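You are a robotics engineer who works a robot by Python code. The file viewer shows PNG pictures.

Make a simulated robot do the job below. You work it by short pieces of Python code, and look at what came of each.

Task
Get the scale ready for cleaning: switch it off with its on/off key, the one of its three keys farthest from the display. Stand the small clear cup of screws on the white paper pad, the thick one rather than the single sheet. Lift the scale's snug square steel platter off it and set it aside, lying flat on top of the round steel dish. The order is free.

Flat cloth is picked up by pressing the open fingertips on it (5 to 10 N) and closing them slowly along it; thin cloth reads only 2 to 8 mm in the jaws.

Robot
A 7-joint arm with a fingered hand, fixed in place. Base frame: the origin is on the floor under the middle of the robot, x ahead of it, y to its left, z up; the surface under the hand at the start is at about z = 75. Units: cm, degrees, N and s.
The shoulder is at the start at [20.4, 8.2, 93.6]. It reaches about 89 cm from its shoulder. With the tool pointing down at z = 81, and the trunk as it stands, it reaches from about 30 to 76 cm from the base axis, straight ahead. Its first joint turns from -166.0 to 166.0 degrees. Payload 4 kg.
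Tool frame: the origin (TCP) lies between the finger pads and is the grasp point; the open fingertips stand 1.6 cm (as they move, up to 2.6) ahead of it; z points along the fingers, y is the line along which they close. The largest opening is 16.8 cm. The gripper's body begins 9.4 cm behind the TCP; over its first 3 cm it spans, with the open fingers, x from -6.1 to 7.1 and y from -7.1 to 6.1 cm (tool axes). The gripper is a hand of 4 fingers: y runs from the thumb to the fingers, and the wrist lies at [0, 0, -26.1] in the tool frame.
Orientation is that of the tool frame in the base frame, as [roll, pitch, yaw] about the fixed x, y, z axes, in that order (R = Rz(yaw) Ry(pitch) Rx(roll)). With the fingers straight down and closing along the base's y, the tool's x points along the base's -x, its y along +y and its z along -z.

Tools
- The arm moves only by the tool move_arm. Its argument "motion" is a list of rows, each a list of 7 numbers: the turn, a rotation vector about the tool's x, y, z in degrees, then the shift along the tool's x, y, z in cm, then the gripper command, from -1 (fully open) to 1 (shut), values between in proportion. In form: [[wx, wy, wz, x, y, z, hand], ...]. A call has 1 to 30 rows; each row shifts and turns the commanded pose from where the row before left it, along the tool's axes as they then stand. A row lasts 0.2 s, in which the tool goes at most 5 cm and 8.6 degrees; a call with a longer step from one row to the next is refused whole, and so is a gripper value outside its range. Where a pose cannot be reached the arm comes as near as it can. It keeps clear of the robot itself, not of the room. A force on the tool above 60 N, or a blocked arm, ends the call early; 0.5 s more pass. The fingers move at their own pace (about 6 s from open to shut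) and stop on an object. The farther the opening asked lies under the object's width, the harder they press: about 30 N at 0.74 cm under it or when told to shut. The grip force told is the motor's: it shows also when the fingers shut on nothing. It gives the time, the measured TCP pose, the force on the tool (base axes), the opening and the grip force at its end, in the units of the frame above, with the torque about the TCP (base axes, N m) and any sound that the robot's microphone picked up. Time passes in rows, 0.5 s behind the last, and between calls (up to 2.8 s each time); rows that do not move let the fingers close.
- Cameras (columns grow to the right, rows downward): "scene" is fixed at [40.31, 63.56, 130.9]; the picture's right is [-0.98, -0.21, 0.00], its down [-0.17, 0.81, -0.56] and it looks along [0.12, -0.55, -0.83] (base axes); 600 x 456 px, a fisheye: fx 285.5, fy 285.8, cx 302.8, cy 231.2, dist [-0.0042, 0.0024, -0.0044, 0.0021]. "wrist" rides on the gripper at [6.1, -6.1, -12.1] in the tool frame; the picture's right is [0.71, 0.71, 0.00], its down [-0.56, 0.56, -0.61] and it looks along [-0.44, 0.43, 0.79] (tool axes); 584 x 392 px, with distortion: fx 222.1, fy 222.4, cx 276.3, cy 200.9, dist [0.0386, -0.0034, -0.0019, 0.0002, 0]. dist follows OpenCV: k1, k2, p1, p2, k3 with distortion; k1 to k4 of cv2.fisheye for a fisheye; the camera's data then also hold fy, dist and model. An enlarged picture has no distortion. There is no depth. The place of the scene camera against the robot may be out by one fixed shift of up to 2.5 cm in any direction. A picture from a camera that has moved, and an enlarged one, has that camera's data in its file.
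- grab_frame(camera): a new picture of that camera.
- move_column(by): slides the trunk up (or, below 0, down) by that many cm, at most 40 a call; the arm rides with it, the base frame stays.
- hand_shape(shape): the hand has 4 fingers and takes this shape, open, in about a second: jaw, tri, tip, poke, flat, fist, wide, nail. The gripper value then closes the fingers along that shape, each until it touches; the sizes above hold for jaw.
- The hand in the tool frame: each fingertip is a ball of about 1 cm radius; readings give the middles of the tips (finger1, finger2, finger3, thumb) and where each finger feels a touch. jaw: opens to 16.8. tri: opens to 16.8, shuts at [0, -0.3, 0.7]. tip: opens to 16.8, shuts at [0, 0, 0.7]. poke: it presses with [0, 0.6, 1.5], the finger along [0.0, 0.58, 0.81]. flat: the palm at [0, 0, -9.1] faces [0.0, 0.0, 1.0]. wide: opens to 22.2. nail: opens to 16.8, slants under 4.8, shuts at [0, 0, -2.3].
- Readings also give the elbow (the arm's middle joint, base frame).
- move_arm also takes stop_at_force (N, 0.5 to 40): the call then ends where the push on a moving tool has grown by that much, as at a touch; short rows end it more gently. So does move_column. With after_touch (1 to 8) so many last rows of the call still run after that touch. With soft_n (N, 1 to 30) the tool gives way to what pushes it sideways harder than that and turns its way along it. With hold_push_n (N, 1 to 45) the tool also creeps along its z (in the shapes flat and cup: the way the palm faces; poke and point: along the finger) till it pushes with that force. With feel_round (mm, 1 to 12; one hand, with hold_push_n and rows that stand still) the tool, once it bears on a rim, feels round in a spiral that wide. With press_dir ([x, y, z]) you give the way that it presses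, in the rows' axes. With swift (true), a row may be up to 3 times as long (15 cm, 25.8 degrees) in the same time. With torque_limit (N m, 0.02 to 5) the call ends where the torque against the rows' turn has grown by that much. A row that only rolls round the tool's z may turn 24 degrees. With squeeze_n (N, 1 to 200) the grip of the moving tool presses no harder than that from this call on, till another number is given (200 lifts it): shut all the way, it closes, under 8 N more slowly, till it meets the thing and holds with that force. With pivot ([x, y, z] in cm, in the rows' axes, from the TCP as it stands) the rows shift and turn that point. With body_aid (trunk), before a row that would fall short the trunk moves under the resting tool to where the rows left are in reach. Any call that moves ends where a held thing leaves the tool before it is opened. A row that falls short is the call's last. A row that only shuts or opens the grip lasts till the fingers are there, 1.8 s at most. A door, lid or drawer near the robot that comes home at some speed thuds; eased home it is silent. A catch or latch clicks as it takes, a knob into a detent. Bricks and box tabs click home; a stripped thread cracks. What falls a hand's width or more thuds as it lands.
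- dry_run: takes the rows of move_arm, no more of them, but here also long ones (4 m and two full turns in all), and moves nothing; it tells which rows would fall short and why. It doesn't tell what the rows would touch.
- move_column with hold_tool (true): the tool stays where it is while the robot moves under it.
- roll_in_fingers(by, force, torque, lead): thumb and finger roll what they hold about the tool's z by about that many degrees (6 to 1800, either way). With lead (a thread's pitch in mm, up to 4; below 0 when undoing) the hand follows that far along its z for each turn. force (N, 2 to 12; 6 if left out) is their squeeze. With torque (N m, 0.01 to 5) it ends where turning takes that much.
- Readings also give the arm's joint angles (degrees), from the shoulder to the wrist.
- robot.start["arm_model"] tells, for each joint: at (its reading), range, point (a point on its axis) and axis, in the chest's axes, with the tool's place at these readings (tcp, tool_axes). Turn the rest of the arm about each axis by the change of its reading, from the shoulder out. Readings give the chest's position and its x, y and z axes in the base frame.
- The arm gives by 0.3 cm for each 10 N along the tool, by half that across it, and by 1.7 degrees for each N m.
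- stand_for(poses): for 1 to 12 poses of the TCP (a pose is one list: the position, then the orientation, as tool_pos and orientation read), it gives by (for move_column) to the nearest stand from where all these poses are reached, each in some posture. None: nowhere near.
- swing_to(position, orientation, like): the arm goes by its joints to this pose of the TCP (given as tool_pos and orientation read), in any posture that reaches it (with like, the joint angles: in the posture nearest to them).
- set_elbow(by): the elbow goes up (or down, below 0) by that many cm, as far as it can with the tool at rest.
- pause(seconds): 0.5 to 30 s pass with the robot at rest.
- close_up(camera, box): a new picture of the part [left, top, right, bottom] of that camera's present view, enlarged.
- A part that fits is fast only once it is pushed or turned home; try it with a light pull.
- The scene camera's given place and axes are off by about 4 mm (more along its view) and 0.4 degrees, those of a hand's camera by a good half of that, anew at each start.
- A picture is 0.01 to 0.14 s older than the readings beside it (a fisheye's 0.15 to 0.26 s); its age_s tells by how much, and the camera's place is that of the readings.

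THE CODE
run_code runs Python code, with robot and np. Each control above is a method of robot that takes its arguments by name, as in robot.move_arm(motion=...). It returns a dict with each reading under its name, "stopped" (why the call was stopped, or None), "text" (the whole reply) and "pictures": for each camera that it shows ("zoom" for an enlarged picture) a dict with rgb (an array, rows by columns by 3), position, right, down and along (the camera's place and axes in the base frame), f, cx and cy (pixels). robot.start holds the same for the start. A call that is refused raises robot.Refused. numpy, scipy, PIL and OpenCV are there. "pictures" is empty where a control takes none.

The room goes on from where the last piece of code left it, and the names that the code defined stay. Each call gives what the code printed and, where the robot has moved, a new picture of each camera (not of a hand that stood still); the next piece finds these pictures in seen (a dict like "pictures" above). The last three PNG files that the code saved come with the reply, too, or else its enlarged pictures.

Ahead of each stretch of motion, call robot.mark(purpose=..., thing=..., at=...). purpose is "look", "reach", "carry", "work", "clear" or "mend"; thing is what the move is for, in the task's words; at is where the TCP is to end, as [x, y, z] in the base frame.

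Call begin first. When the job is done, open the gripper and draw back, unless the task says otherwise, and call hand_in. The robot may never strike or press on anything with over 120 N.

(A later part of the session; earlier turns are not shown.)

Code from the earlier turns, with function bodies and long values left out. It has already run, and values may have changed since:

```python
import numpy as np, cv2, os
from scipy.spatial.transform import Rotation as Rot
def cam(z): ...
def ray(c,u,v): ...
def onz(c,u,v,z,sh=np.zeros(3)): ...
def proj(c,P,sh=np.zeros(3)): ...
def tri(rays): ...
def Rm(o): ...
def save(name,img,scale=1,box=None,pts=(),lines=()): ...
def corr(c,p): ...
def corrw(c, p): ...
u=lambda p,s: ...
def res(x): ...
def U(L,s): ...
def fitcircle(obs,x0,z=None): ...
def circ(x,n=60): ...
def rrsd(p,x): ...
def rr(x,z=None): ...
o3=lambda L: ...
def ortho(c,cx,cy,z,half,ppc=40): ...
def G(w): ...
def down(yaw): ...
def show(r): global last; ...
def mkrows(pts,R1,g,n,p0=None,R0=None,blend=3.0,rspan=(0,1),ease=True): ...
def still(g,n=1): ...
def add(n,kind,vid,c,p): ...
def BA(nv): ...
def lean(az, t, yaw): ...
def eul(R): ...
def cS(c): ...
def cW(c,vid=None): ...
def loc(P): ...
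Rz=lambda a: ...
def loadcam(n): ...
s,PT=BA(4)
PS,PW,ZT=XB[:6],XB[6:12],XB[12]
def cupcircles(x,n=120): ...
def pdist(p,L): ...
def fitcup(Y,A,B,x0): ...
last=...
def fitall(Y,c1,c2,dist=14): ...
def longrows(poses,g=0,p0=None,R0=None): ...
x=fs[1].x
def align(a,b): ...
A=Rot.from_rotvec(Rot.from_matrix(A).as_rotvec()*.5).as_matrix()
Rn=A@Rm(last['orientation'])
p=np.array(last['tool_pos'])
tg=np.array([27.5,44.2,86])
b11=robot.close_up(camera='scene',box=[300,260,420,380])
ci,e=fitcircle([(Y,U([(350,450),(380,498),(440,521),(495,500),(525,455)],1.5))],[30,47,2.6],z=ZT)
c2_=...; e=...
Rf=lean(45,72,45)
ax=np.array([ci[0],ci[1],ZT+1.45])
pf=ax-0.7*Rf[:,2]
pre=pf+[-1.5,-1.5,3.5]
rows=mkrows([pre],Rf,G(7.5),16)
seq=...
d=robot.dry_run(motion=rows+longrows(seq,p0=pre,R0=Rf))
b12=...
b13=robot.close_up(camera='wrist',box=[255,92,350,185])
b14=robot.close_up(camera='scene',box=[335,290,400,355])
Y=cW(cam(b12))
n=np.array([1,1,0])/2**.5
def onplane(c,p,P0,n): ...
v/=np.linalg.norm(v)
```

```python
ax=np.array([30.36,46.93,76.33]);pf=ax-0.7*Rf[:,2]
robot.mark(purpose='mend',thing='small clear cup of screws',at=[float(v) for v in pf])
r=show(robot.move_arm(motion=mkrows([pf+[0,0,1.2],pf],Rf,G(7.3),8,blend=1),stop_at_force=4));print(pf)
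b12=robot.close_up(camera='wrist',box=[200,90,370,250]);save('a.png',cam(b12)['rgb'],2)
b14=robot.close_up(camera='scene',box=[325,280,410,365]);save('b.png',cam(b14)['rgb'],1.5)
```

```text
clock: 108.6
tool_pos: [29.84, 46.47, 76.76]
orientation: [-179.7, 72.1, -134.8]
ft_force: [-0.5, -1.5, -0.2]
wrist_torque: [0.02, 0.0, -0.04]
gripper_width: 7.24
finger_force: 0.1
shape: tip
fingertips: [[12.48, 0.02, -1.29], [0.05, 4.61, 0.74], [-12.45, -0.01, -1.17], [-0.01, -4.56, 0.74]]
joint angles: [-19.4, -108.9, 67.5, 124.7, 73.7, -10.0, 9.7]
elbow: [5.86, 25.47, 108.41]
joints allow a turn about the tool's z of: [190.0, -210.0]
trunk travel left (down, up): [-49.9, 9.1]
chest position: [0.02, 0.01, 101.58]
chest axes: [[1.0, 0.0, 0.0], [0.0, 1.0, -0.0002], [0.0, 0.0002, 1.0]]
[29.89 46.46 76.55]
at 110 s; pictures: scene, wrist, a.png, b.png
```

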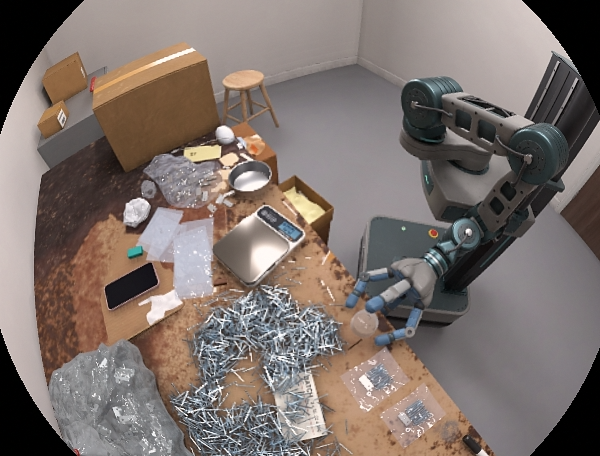

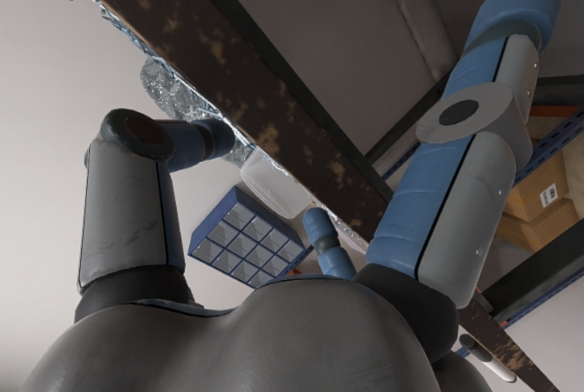

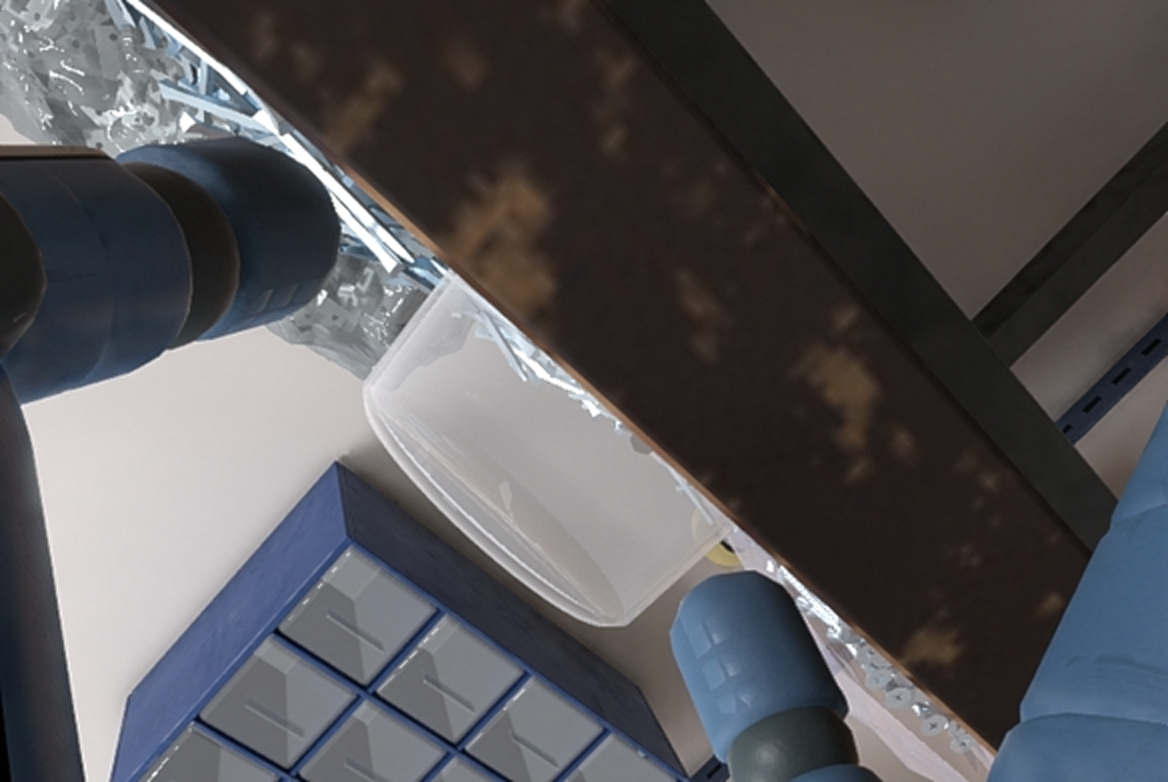

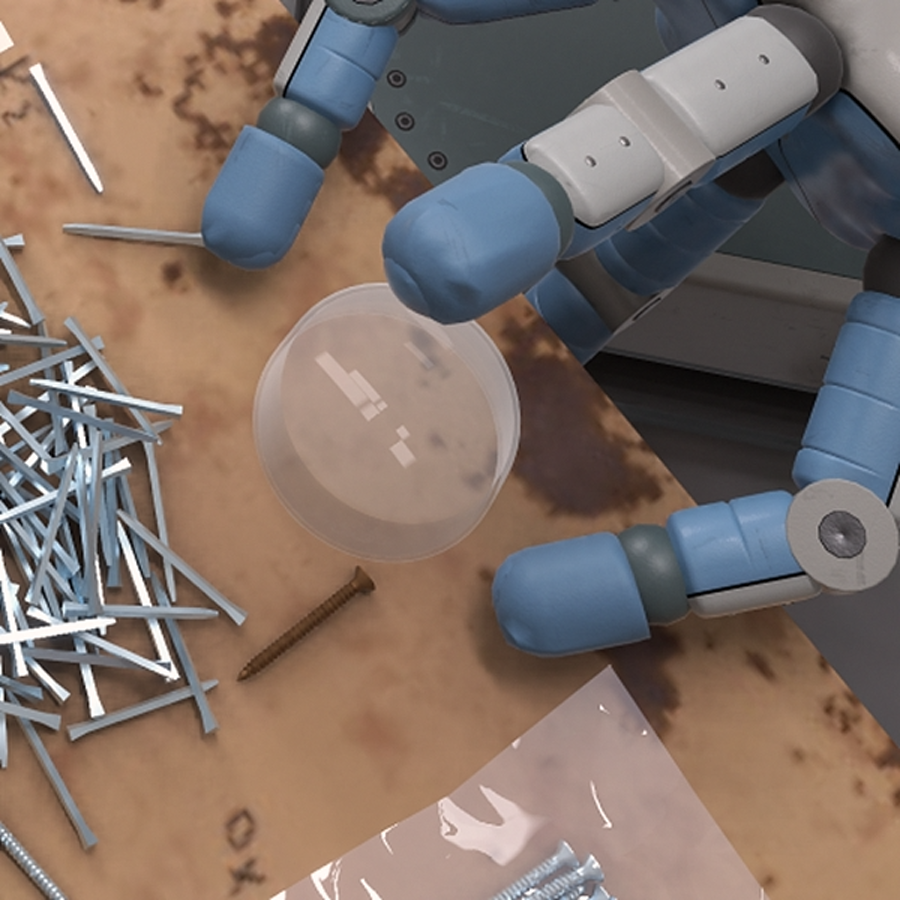

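```python
robot.mark(purpose='mend',thing='small clear cup of screws',at=[28.7,45.2,90.0])
r=show(robot.move_arm(motion=still(1,2),squeeze_n=5))
assert 4.2<r['gripper_width']<5.6
p=np.array(last['tool_pos']);top_=np.array([28.7,45.2,90.0])
rows=mkrows([p+[-1.2,-1.2,4],top_],None,1,9)
rolls=[-v for v in (5,12,19,24,24,24,24,22,15,8,3)];print(sum(rolls))
rows+=[[0,0,v,0,0,0,1] for v in rolls]
d=robot.dry_run(motion=rows);print(d['text'])
if d['text'].startswith('every'): show(robot.move_arm(motion=rows))
b12=robot.close_up(camera='wrist',box=[190,100,360,260]);save('a.png',cam(b12)['rgb'],2)
```

```text
clock: 111.8
tool_pos: [29.85, 46.47, 76.74]
orientation: [-179.7, 72.1, -134.8]
ft_force: [-0.4, 0.1, 0.6]
mean force: [-0.05, -0.06, 0.1]
wrist_torque: [-0.02, 0.0, 0.01]
gripper_width: 4.74
finger_force: 5.4
shape: tip
fingertips: [[10.84, 0.1, -0.01], [-0.03, 3.2, 0.75], [-10.94, -0.04, -0.15], [0.0, -3.31, 0.7]]
touch: [-, [-0.06, 2.54, 0.73], -, [0.13, -2.54, 0.59]]
joint angles: [-19.4, -108.9, 67.5, 124.7, 73.7, -10.0, 9.7]
elbow: [5.86, 25.47, 108.41]
joints allow a turn about the tool's z of: [190.0, -210.0]
trunk travel left (down, up): [-49.9, 9.1]
chest position: [0.02, 0.01, 101.58]
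chest axes: [[1.0, 0.0, 0.0], [0.0, 1.0, -0.0002], [0.0, 0.0002, 1.0]]
-180
would fall short: row 19, 20 (row 19: joint 4, 7 at its end (1 is at the shoulder); short by 0.1 cm and 4.0 degrees; another posture of the arm reaches the last pose; with body_aid the robot looks for a place from which the rows are in reach)
fingertips at the last pose, as now bent (base frame): [[31.0, 47.6, 99.9], [31.4, 43.5, 89.7], [26.5, 43.0, 79.8], [26.8, 48.0, 89.7]]
at 112 s; pictures: scene, wrist, a.png
```

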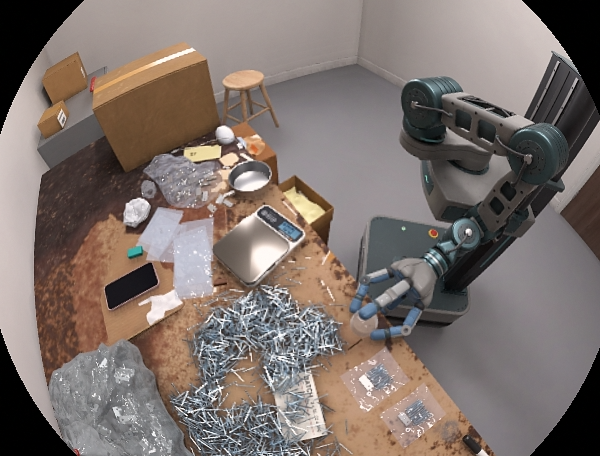

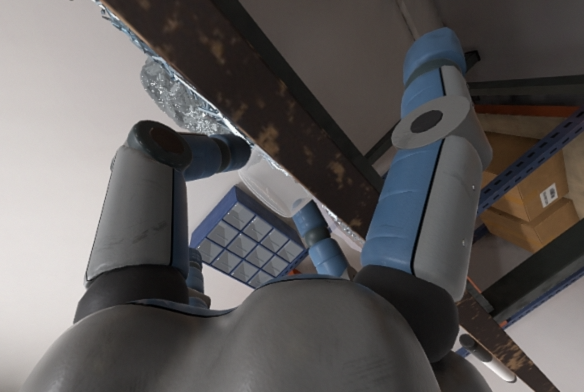

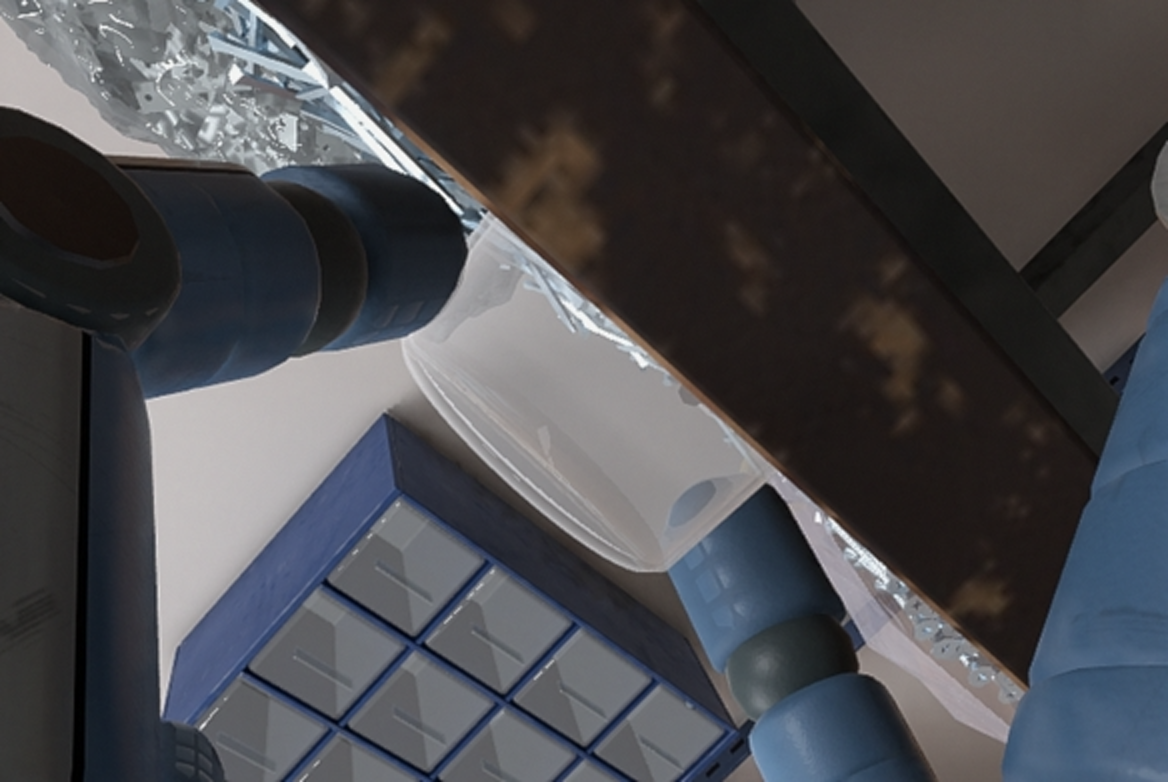

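```python
def simrows(rows,p=None,R=None):
    p=np.array(last['tool_pos'] if p is None else p,float);R=Rm(last['orientation']) if R is None else R;out=[]
    for w in rows:
        p=p+R@np.array(w[3:6]);R=R@Rot.from_rotvec(np.radians(w[:3])).as_matrix();out.append((p,R))
    return out
def edgeclear(rows):
    T_=np.array(last['fingertips'])[[0,2]];m=99
    for p,R in simrows(rows):
        for t in T_:
            for f in (0,.33,.66,1):
                q=p+R@(t*(1-f)+f*np.array([np.sign(t[0])*4.5,0,-9.5]))
                d=(q[0]+q[1]-70.7)/2**.5; m=min(m,np.hypot(max(-d,0),max(q[2]-75,72.6-q[2],0))-1.1)
    return m
p=np.array(last['tool_pos']);top_=np.array([29.0,45.6,88.0]);Rt=lean(45,62,45)
base=mkrows([p+[-1.4,-1.4,3],p+[-1.4,-1.4,8],top_],Rt,1,10,blend=2,rspan=(.1,.7))
ok=None
for sg in(-1,1):
    rows=base+[[0,0,sg*v,0,0,0,1] for v in (5,12,19,24,24,24,24,22,15,8,3)]
    d=robot.dry_run(motion=rows);print(sg,edgeclear(rows),d['text'])
    if d['text'].startswith('every') and ok is None and edgeclear(rows)>.5: ok=rows
if ok:
    robot.mark(purpose='mend',thing='small clear cup of screws',at=[float(v) for v in top_]);show(robot.move_arm(motion=ok))
    b12=robot.close_up(camera='wrist',box=[190,100,360,260]);save('a.png',cam(b12)['rgb'],2)
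```

```text
-1 1.5711272464486963 would fall short: row 19, 20, 21 (row 19: joint 4, 7 at its end (1 is at the shoulder); short by 0.1 cm and 8.0 degrees; another posture of the arm reaches the last pose; with body_aid the robot looks for a place from which the rows are in reach)
fingertips at the last pose, as now bent (base frame): [[32.5, 49.2, 96.8], [31.7, 43.8, 87.6], [25.6, 42.3, 78.6], [27.0, 48.4, 87.6]]
1 1.5711272464486963 every row is in reach
fingertips at the last pose, as now bent (base frame): [[32.5, 49.2, 96.8], [31.7, 43.8, 87.6], [25.6, 42.3, 78.6], [27.0, 48.4, 87.6]]
clock: 120.4
tool_pos: [28.88, 45.58, 87.81]
orientation: [179.9, -62.0, 45.3]
ft_force: [-0.2, 0.7, 0.4]
wrist_torque: [0.01, -0.05, 0.02]
gripper_width: 4.74
finger_force: 5.2
shape: tip
fingertips: [[10.22, -0.05, 0.32], [-0.03, 3.2, 0.75], [-10.55, -0.01, 0.21], [0.0, -3.31, 0.7]]
touch: [-, [0.03, 2.55, 0.73], -, [0.05, -2.6, 0.6]]
joint angles: [6.1, -124.9, 34.1, 119.9, 57.9, -0.9, 149.6]
elbow: [13.94, 13.54, 121.18]
joints allow a turn about the tool's z of: [30.0, -340.0]
trunk travel left (down, up): [-49.9, 9.1]
chest position: [-0.13, 0.03, 101.36]
chest axes: [[1.0, 0.0, 0.0001], [0.0, 1.0, -0.0001], [-0.0001, 0.0001, 1.0]]
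at 121 s; pictures: scene, wrist, a.png
```

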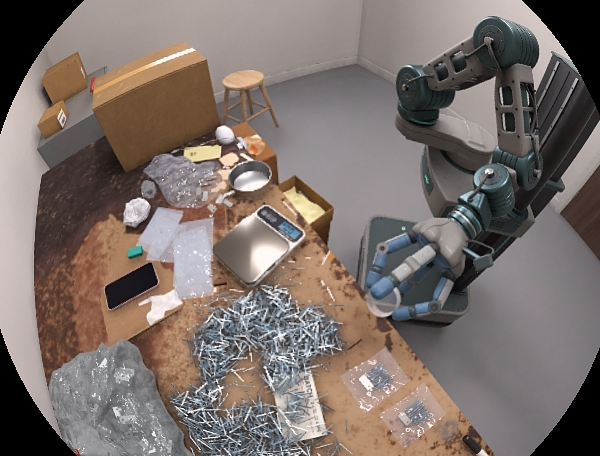

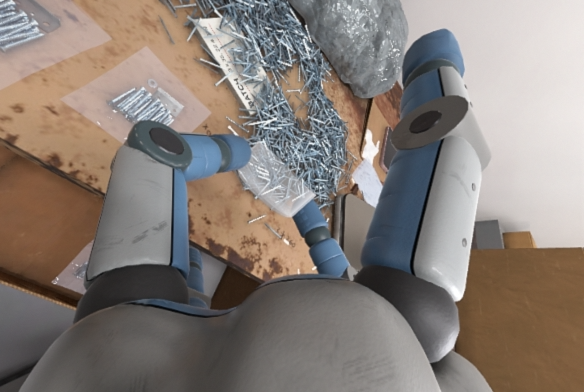

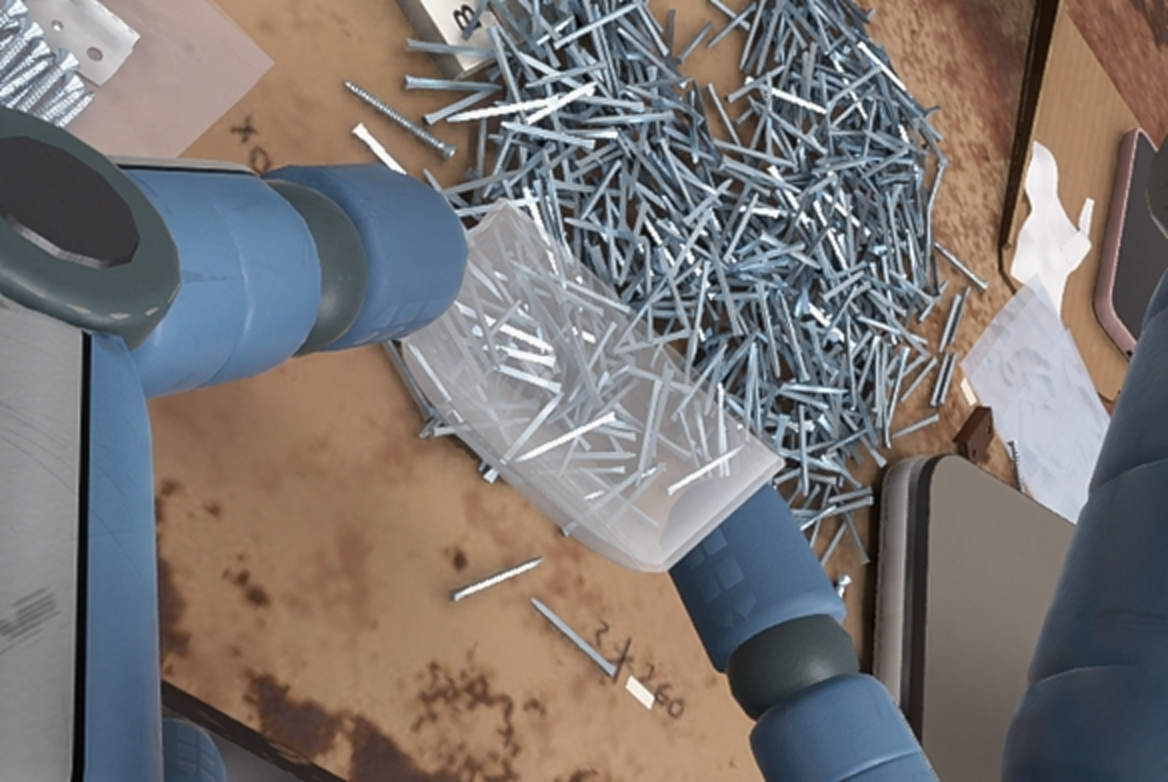

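```python
p=np.array(last['tool_pos']);R62=Rm(last['orientation']);R76=lean(45,77,225)
ax=np.array([30.95,47.35,77.5]);pf=ax-.7*R76[:,2]
rows=mkrows([[p[0]-.2,p[1]-.2,79.3],pf],R76,1,14,blend=1.5,rspan=(.55,1))
d=robot.dry_run(motion=rows+mkrows([pf-[0,0,1.4]],R76,1,4,p0=pf,R0=R76));print(edgeclear(rows),d['text'])
if d['text'].startswith('every') and edgeclear(rows)>.5:
    robot.mark(purpose='mend',thing='small clear cup of screws',at=[float(v) for v in pf]);show(robot.move_arm(motion=rows))
    b12=robot.close_up(camera='wrist',box=[190,100,360,260]);save('a.png',cam(b12)['rgb'],2)
    b14=robot.close_up(camera='scene',box=[325,280,410,365]);save('b.png',cam(b14)['rgb'],1.5)
```

```text
1.121824271019321 every row is in reach
fingertips at the last pose, as now bent (base frame): [[32.4, 48.8, 86.3], [33.3, 45.2, 76.2], [29.0, 45.4, 66.1], [28.7, 49.8, 76.2]]
clock: 127.1
tool_pos: [30.49, 46.88, 77.66]
orientation: [-179.6, -77.0, 44.7]
ft_force: [0.4, 0.0, 0.2]
wrist_torque: [0.05, 0.0, 0.0]
gripper_width: 4.74
finger_force: 5.2
shape: tip
fingertips: [[10.22, -0.05, 0.32], [-0.03, 3.2, 0.75], [-10.55, -0.01, 0.21], [0.0, -3.31, 0.7]]
touch: [-, [-0.04, 2.44, 0.68], -, [0.12, -2.65, 0.6]]
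joint angles: [5.4, -126.5, 71.8, 104.3, 75.7, -12.7, 173.0]
elbow: [9.24, 20.83, 106.13]
joints allow a turn about the tool's z of: [0.0, -10.0]
trunk travel left (down, up): [-49.9, 9.1]
chest position: [-0.12, 0.04, 101.36]
chest axes: [[1.0, 0.0, 0.0], [0.0, 1.0, -0.0002], [0.0, 0.0002, 1.0]]
at 128 s; pictures: scene, wrist, a.png, b.png
```

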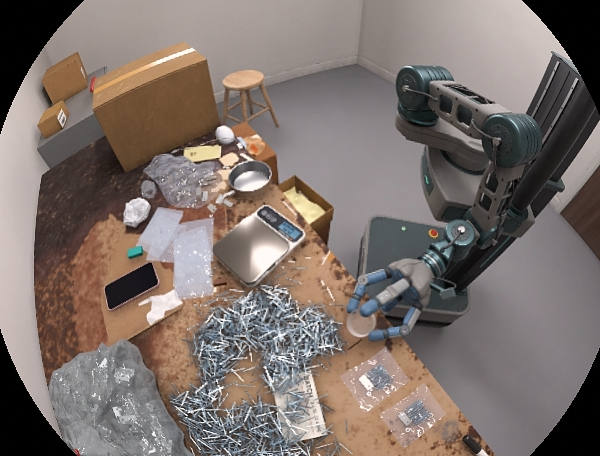

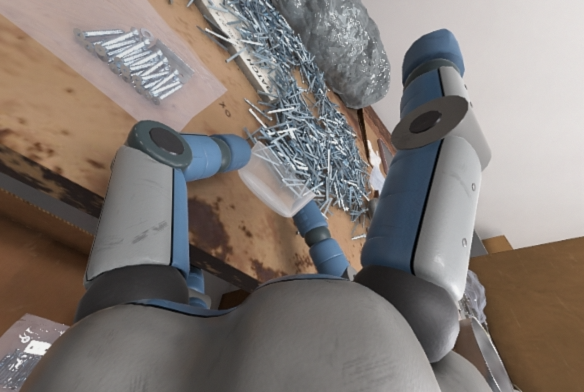

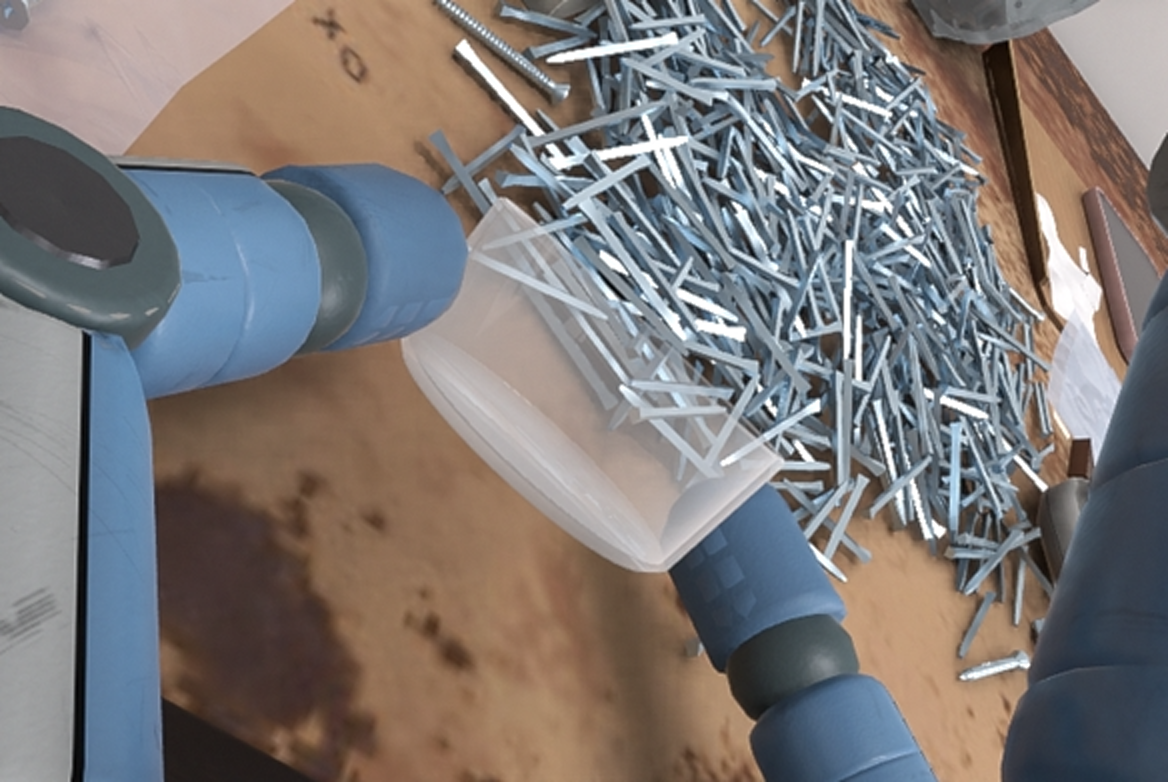

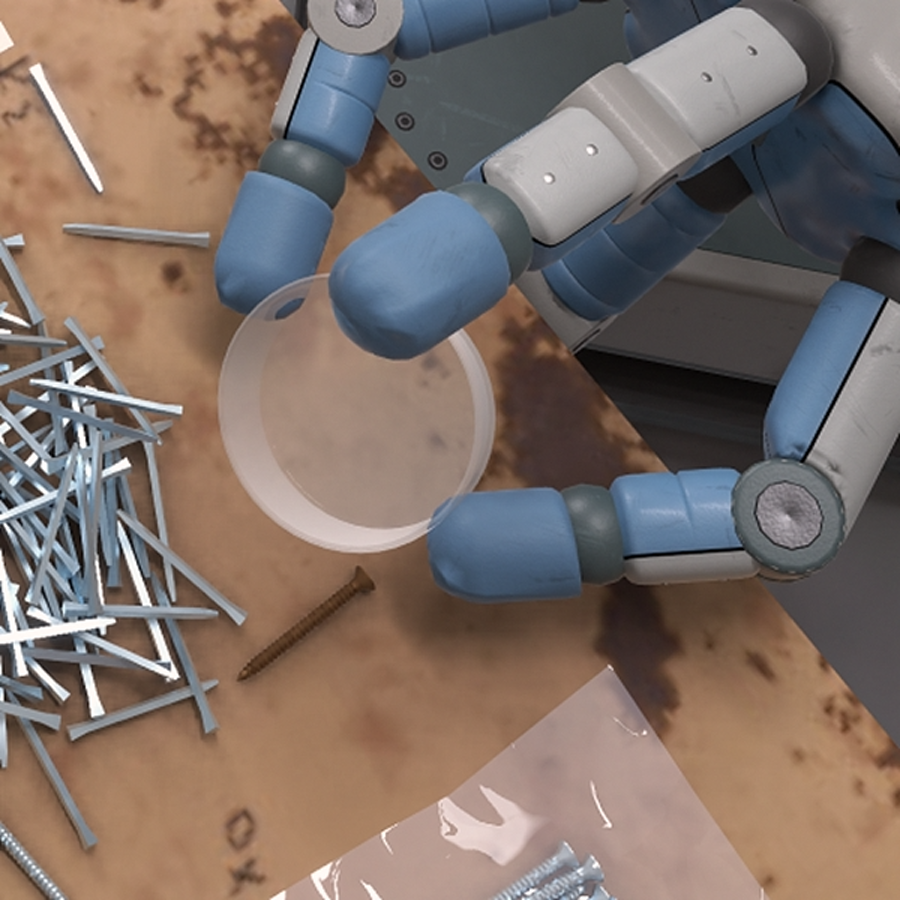

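```python
p=np.array(last['tool_pos']);tg=p+[-.42,-.42,-1.2]
robot.mark(purpose='mend',thing='small clear cup of screws',at=[float(v) for v in tg])
show(robot.move_arm(motion=mkrows([p+[0,0,-.45],tg],None,1,7,ease=False,blend=.2),stop_at_force=6))
b12=robot.close_up(camera='wrist',box=[190,100,360,260]);save('a.png',cam(b12)['rgb'],1.5)
show(robot.move_arm(motion=still(G(7.5),2)))
b12=robot.close_up(camera='wrist',box=[190,100,360,260]);save('b.png',cam(b12)['rgb'],1.5)
b14=robot.close_up(camera='scene',box=[325,280,410,365]);save('c.png',cam(b14)['rgb'],1.5)
```

```text
clock: 130.3
tool_pos: [30.22, 46.72, 76.95]
orientation: [-179.8, -77.0, 44.8]
ft_force: [0.0, -1.3, 0.4]
wrist_torque: [0.0, -0.01, 0.0]
gripper_width: 4.71
finger_force: 4.7
shape: tip
fingertips: [[10.22, -0.05, 0.32], [-0.03, 3.2, 0.75], [-10.55, -0.01, 0.21], [0.0, -3.31, 0.7]]
touch: [-, [-0.07, 2.54, 0.68], -, [0.17, -2.68, 0.57]]
joint angles: [15.9, -134.1, 73.8, 96.1, 73.8, -14.0, 166.0]
elbow: [9.47, 18.46, 105.38]
joints allow a turn about the tool's z of: [0.0, 0.0]
trunk travel left (down, up): [-49.9, 9.1]
chest position: [-0.09, 0.03, 101.24]
chest axes: [[1.0, 0.0, 0.0001], [0.0, 1.0, -0.0001], [-0.0001, 0.0001, 1.0]]
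clock: 132.5
tool_pos: [30.23, 46.72, 76.93]
orientation: [-179.8, -77.0, 44.8]
ft_force: [0.0, 0.8, 0.3]
mean force: [-0.32, -0.2, 0.49]
wrist_torque: [-0.04, -0.01, 0.02]
gripper_width: 7.47
finger_force: 0.1
shape: tip
fingertips: [[12.35, 0.04, -1.18], [0.02, 4.69, 0.64], [-12.33, -0.03, -1.21], [-0.05, -4.73, 0.78]]
joint angles: [15.9, -134.0, 73.8, 96.1, 73.7, -13.9, 166.0]
elbow: [9.47, 18.46, 105.38]
joints allow a turn about the tool's z of: [0.0, 0.0]
trunk travel left (down, up): [-49.9, 9.1]
chest position: [-0.08, 0.03, 101.23]
chest axes: [[1.0, 0.0, 0.0], [0.0, 1.0, -0.0001], [0.0, 0.0001, 1.0]]
at 133 s; pictures: scene, wrist, a.png, b.png, c.png
```

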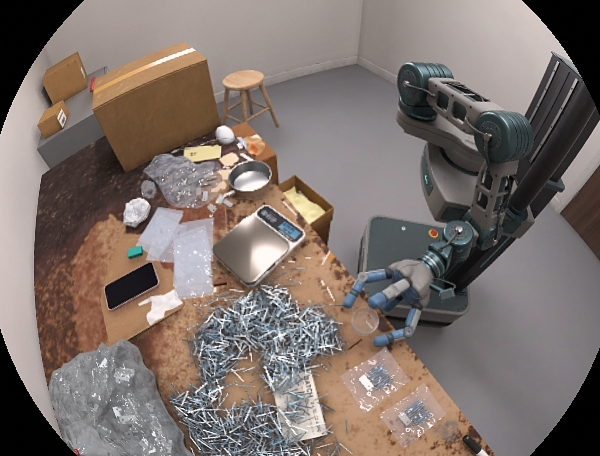

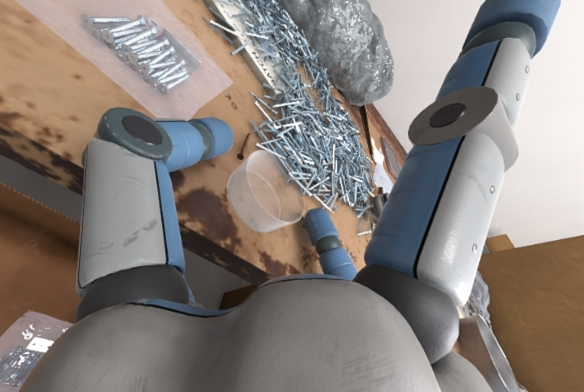

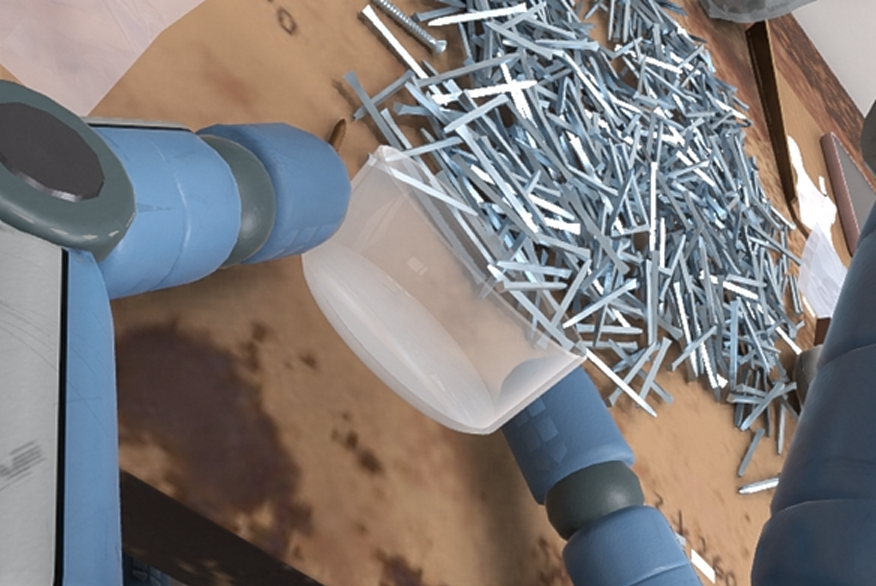

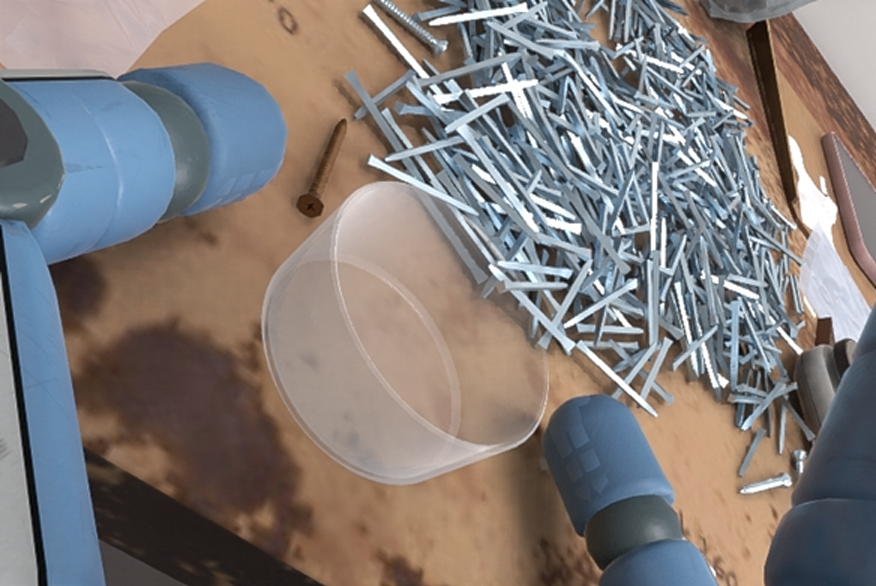

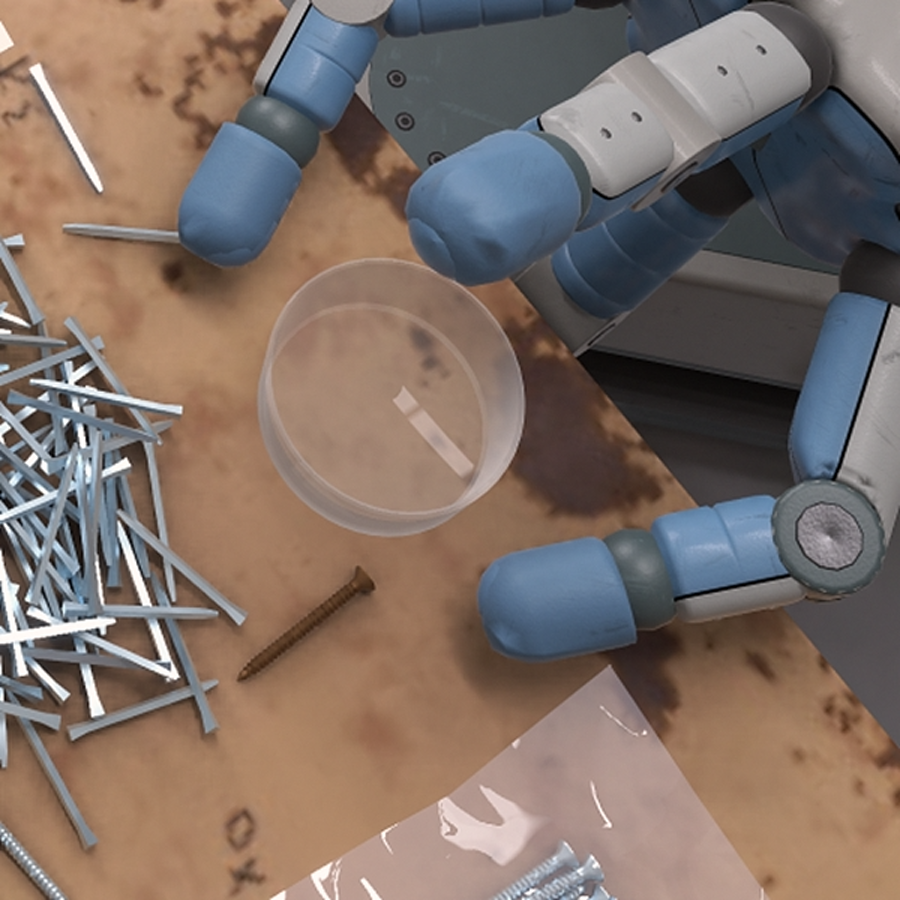

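```python
Y=cS(cam(b14))
CUP,e=fitcircle([(Y,U([(392,258),(300,293),(264,380),(310,475),(420,512),(500,470),(525,395),(480,295)],1.5))],[30,47,2.6],z=77.3);print(CUP,e)
p=np.array(last['tool_pos']);t1=np.array([29.5,45.0,90.]);R1=lean(45,35,225)
rows=mkrows([p+[-1.4,-1.4,3.5],p+[-1.4,-1.4,8],t1],R1,G(7.5),14,blend=2,rspan=(.05,1))
t2=np.array([52.,29.,88.]);R2=down(20)
rows2=[];pp_,RR=t1,R1;N=30
for i in range(1,N+1):
    t=i/N;sm=3*t*t-2*t**3
    q=t1+(t2-t1)*sm;Rn=lean(45,35*(1-min(1,t*1.5)),225-205*t)
    rows2+=longrows([(q,Rn)],G(7.5),pp_,RR);pp_,RR=q,Rn
print(max(np.linalg.norm(w[:3]) for w in rows2),edgeclear(rows))
d=robot.dry_run(motion=rows+longrows(simrows(rows2,t1,R1)[2::3],G(7.5),t1,R1));print(d['text'])
if d['text'].startswith('every') and edgeclear(rows)>.5:
    robot.mark(purpose='clear',thing='small clear cup of screws',at=[float(v) for v in t1]);r=show(robot.move_arm(motion=rows))
    d=robot.dry_run(motion=rows2);print(d['text'])
    if not r['stopped'] and d['text'].startswith('every') and np.linalg.norm(np.array(r['tool_pos'])-t1)<1:
        robot.mark(purpose='reach',thing='on/off key',at=[float(v) for v in t2]);show(robot.move_arm(motion=rows2))
        show(robot.hand_shape(shape='poke'))
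```

```text
[30.51 46.67  2.68] 0.09152125453214888
7.053602870793185 2.7390047519356786
would fall short: row 2, 22, 23, 24 (row 2: the arm would meet the robot's body; short by 0.8 cm and 1.0 degrees; another posture of the arm reaches the last pose; with body_aid the robot looks for a place from which the rows are in reach)
fingertips at the last pose, as now bent (base frame): [[40.4, 24.7, 89.3], [50.4, 33.4, 87.3], [63.7, 33.2, 89.3], [53.6, 24.6, 87.3]]
at 137 s; pictures: scene, wrist
```

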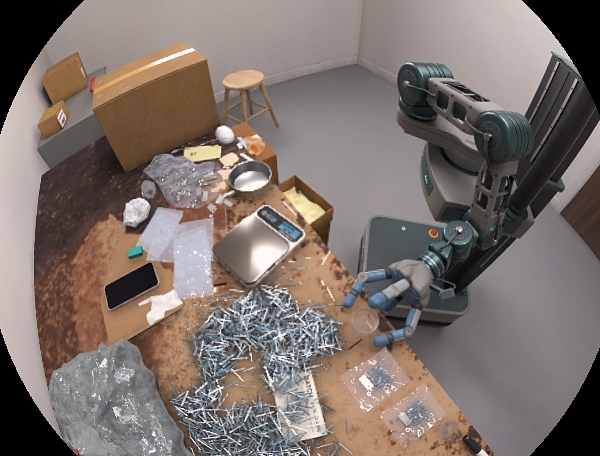

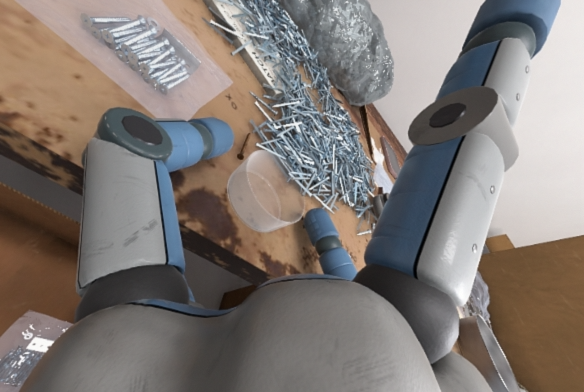

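```python
p=np.array(last['tool_pos'])
for t1,R1 in ((np.array([30.,46.,90.]),lean(45,35,225)),(np.array([31.,45.,90.]),lean(45,30,200))):
    rows=mkrows([p+[0,0,2],p+[-.6,-.6,6],t1],R1,G(7.5),14,blend=2,rspan=(0,1))
    print(edgeclear(rows),robot.dry_run(motion=rows)['text'])
    for seq in ([([45,38,90],down(150))],[([45,38,90],down(150)),([52,29,88],down(100))],[([45,38,90],down(150)),([52,29,88],down(20))],[([35,45,90],down(150)),([35,45,90],down(20)),([52,29,88],down(20))]):
        print(len(seq),robot.dry_run(motion=rows+longrows(seq,G(7.5),t1,R1))['text'].split('\n')[0])
```

```text
1.9444319359267213 every row is in reach
fingertips at the last pose, as now bent (base frame): [[36.6, 52.6, 98.2], [33.6, 42.9, 89.4], [22.3, 38.3, 83.9], [27.0, 49.6, 89.4]]
1 every row is in reach
2 every row is in reach
2 would fall short: row 16 (row 16: joint 5, 7 at its end (1 is at the shoulder); short by 4.9 cm and 58.0 degrees; another posture of the arm reaches the last pose; with body_aid the robot looks for a place from which the rows are in reach)
3 would fall short: row 16, 17 (row 16: joint 5, 7 at its end (1 is at the shoulder); short by 0.1 cm and 77.0 degrees; another posture of the arm reaches the last pose; with body_aid the robot looks for a place from which the rows are in reach)
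1.9953254198073287 every row is in reach
fingertips at the last pose, as now bent (base frame): [[41.1, 47.7, 96.7], [33.0, 41.0, 88.4], [19.9, 41.3, 85.4], [29.4, 49.5, 90.3]]
1 every row is in reach
2 every row is in reach
2 would fall short: row 16 (row 16: joint 5, 7 at its end (1 is at the shoulder); short by 4.9 cm and 58.0 degrees; another posture of the arm reaches the last pose; with body_aid the robot looks for a place from which the rows are in reach)
3 would fall short: row 16, 17 (row 16: joint 5, 7 at its end (1 is at the shoulder); short by 0.1 cm and 77.0 degrees; another posture of the arm reaches the last pose; with body_aid the robot looks for a place from which the rows are in reach)
at 141 s; pictures: scene, wrist
```

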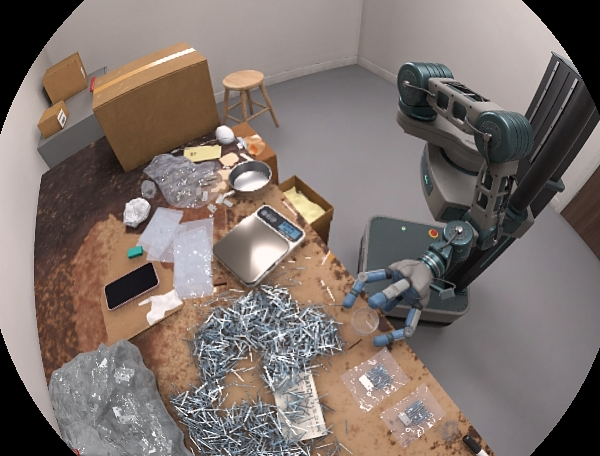

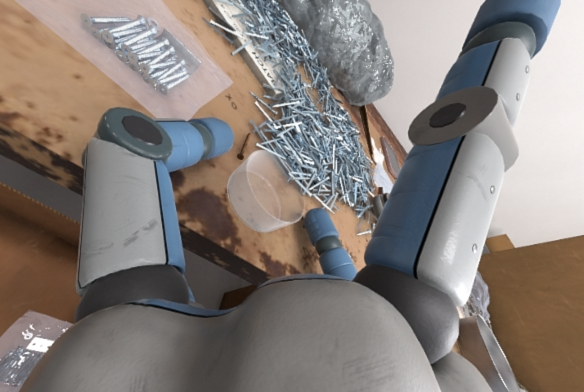

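```python
t1=np.array([30.,46.,90.]);R1=lean(45,35,225)
rows=mkrows([p+[0,0,2],p+[-.6,-.6,6],t1],R1,G(7.5),14,blend=2,rspan=(0,1))
t2=np.array([54.,27.,87.]);rows2=[];pp_,RR=t1,R1;N=21
for i in range(1,N+1):
    t=i/N;sm=3*t*t-2*t**3
    q=t1+(t2-t1)*sm;Rn=lean(45,35*(1-t),225+165*t)
    rows2+=longrows([(q,Rn)],G(7.5),pp_,RR);pp_,RR=q,Rn
print(max(np.linalg.norm(w[:3]) for w in rows2),edgeclear(rows))
d=robot.dry_run(motion=rows+longrows(simrows(rows2,t1,R1)[2::3],G(7.5),t1,R1));print(d['text'])
if d['text'].startswith('every') and edgeclear(rows)>.5:
    robot.mark(purpose='clear',thing='small clear cup of screws',at=[float(v) for v in t1]);r=show(robot.move_arm(motion=rows))
    d=robot.dry_run(motion=rows2);print(d['text'])
    if not r['stopped'] and d['text'].startswith('every') and np.linalg.norm(np.array(r['tool_pos'])-t1)<1:
        robot.mark(purpose='reach',thing='on/off key',at=[float(v) for v in t2]);last=robot.move_arm(motion=rows2)
        show(robot.hand_shape(shape='poke'))
```

```text
8.031694535559517 1.9444319359267213
every row is in reach
fingertips at the last pose, as now bent (base frame): [[43.3, 20.8, 88.3], [51.7, 31.1, 86.3], [64.7, 33.2, 88.3], [56.4, 22.9, 86.3]]
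clock: 147.4
tool_pos: [30.02, 45.96, 89.77]
orientation: [179.8, -35.1, 45.3]
ft_force: [-0.1, -0.4, -0.1]
wrist_torque: [0.01, 0.01, -0.01]
gripper_width: 7.47
finger_force: 0.0
shape: tip
fingertips: [[12.37, 0.04, -1.32], [0.02, 4.69, 0.64], [-12.43, 0.06, -1.27], [-0.05, -4.73, 0.78]]
joint angles: [8.6, -109.3, 22.6, 103.2, 32.7, 28.3, 123.0]
elbow: [20.02, 10.63, 124.23]
joints allow a turn about the tool's z of: [50.0, -300.0]
trunk travel left (down, up): [-49.9, 9.1]
chest position: [0.07, 0.08, 101.54]
chest axes: [[1.0, 0.0, 0.0], [0.0, 1.0, 0.0], [0.0, 0.0, 1.0]]
every row is in reach
fingertips at the last pose, as now bent (base frame): [[43.3, 20.8, 88.3], [51.7, 31.1, 86.3], [64.7, 33.2, 88.3], [56.4, 22.9, 86.3]]
clock: 154.1
tool_pos: [54.01, 26.79, 87.03]
orientation: [-180.0, 0.0, -149.8]
ft_force: [1.0, 0.2, 0.1]
wrist_torque: [0.01, -0.02, 0.03]
gripper_width: 0.0
finger_force: 0.0
shape: poke
fingertips: [[1.87, 0.0, -2.25], [-0.05, 2.15, -2.35], [-1.95, 0.08, -2.43], [-0.03, 0.04, 0.6]]
joint angles: [14.5, -58.7, 32.3, 82.3, 0.1, 65.4, -76.0]
elbow: [34.37, 7.75, 121.98]
trunk travel left (down, up): [-49.9, 9.1]
chest position: [0.07, 0.08, 101.54]
chest axes: [[1.0, 0.0, 0.0], [0.0, 1.0, -0.0001], [0.0, 0.0001, 1.0]]
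at 154 s; pictures: scene, wrist
```

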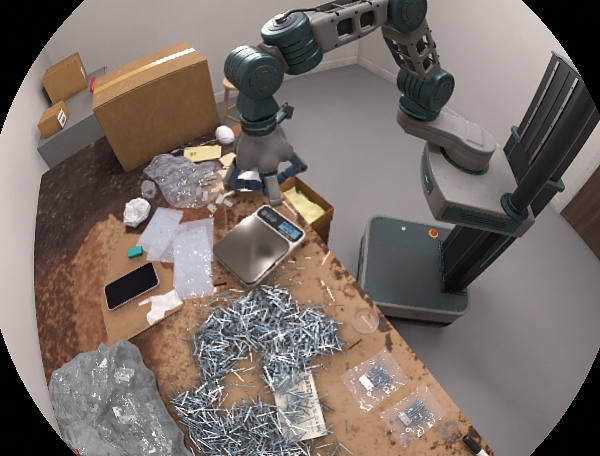

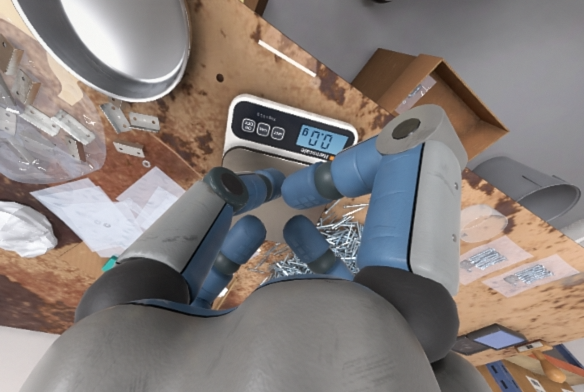

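```python
k3=robot.close_up(camera='wrist',box=[220,90,320,165]);Y=cW(cam(k3))
save('a.png',Y['rgb'],2,pts=proj(Y,np.array([PT[k][0] for k in('on','tare','unit','d3','d4')])))
k3d=robot.close_up(camera='wrist',box=[30,0,210,120])
KEY=np.array([56.43,25.38,76.95])
tg=KEY+[0,0,1.6+1.0]
robot.mark(purpose='reach',thing='on/off key',at=[float(v) for v in tg])
show(robot.move_arm(motion=mkrows([tg+[0,0,3],tg],down(30),G(7.5),7)))
k4=robot.close_up(camera='wrist',box=[200,110,340,220]);Y=cW(cam(k4))
tipw=np.array(last['tool_pos'])+Rm(last['orientation'])@np.array(last['fingertips'][3]);print(tipw)
save('b.png',Y['rgb'],2,pts=proj(Y,np.array([PT[k][0] for k in('on','tare','unit','d3','d4')])),lines=[proj(Y,circ([tipw[0],tipw[1],.3,76.95]))])
```

```text
clock: 159.7
tool_pos: [56.5, 25.53, 79.48]
orientation: [-179.9, -0.1, -149.8]
ft_force: [0.4, -0.3, 0.3]
wrist_torque: [-0.02, 0.01, 0.0]
gripper_width: 0.0
finger_force: 0.1
shape: poke
fingertips: [[2.07, -0.03, -2.59], [0.04, 2.12, -2.56], [-2.12, 0.03, -2.5], [-0.01, -0.05, 0.6]]
joint angles: [17.8, -59.2, 42.8, 80.7, 0.0, 56.6, -78.8]
elbow: [37.27, 8.63, 118.28]
joints allow a turn about the tool's z of: [260.0, -90.0]
trunk travel left (down, up): [-49.9, 9.1]
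chest position: [0.04, 0.03, 101.65]
chest axes: [[1.0, 0.0, -0.0001], [0.0, 1.0, -0.0002], [0.0001, 0.0002, 1.0]]
[56.53 25.49 78.88]
at 160 s; pictures: scene, wrist, a.png, b.png
```

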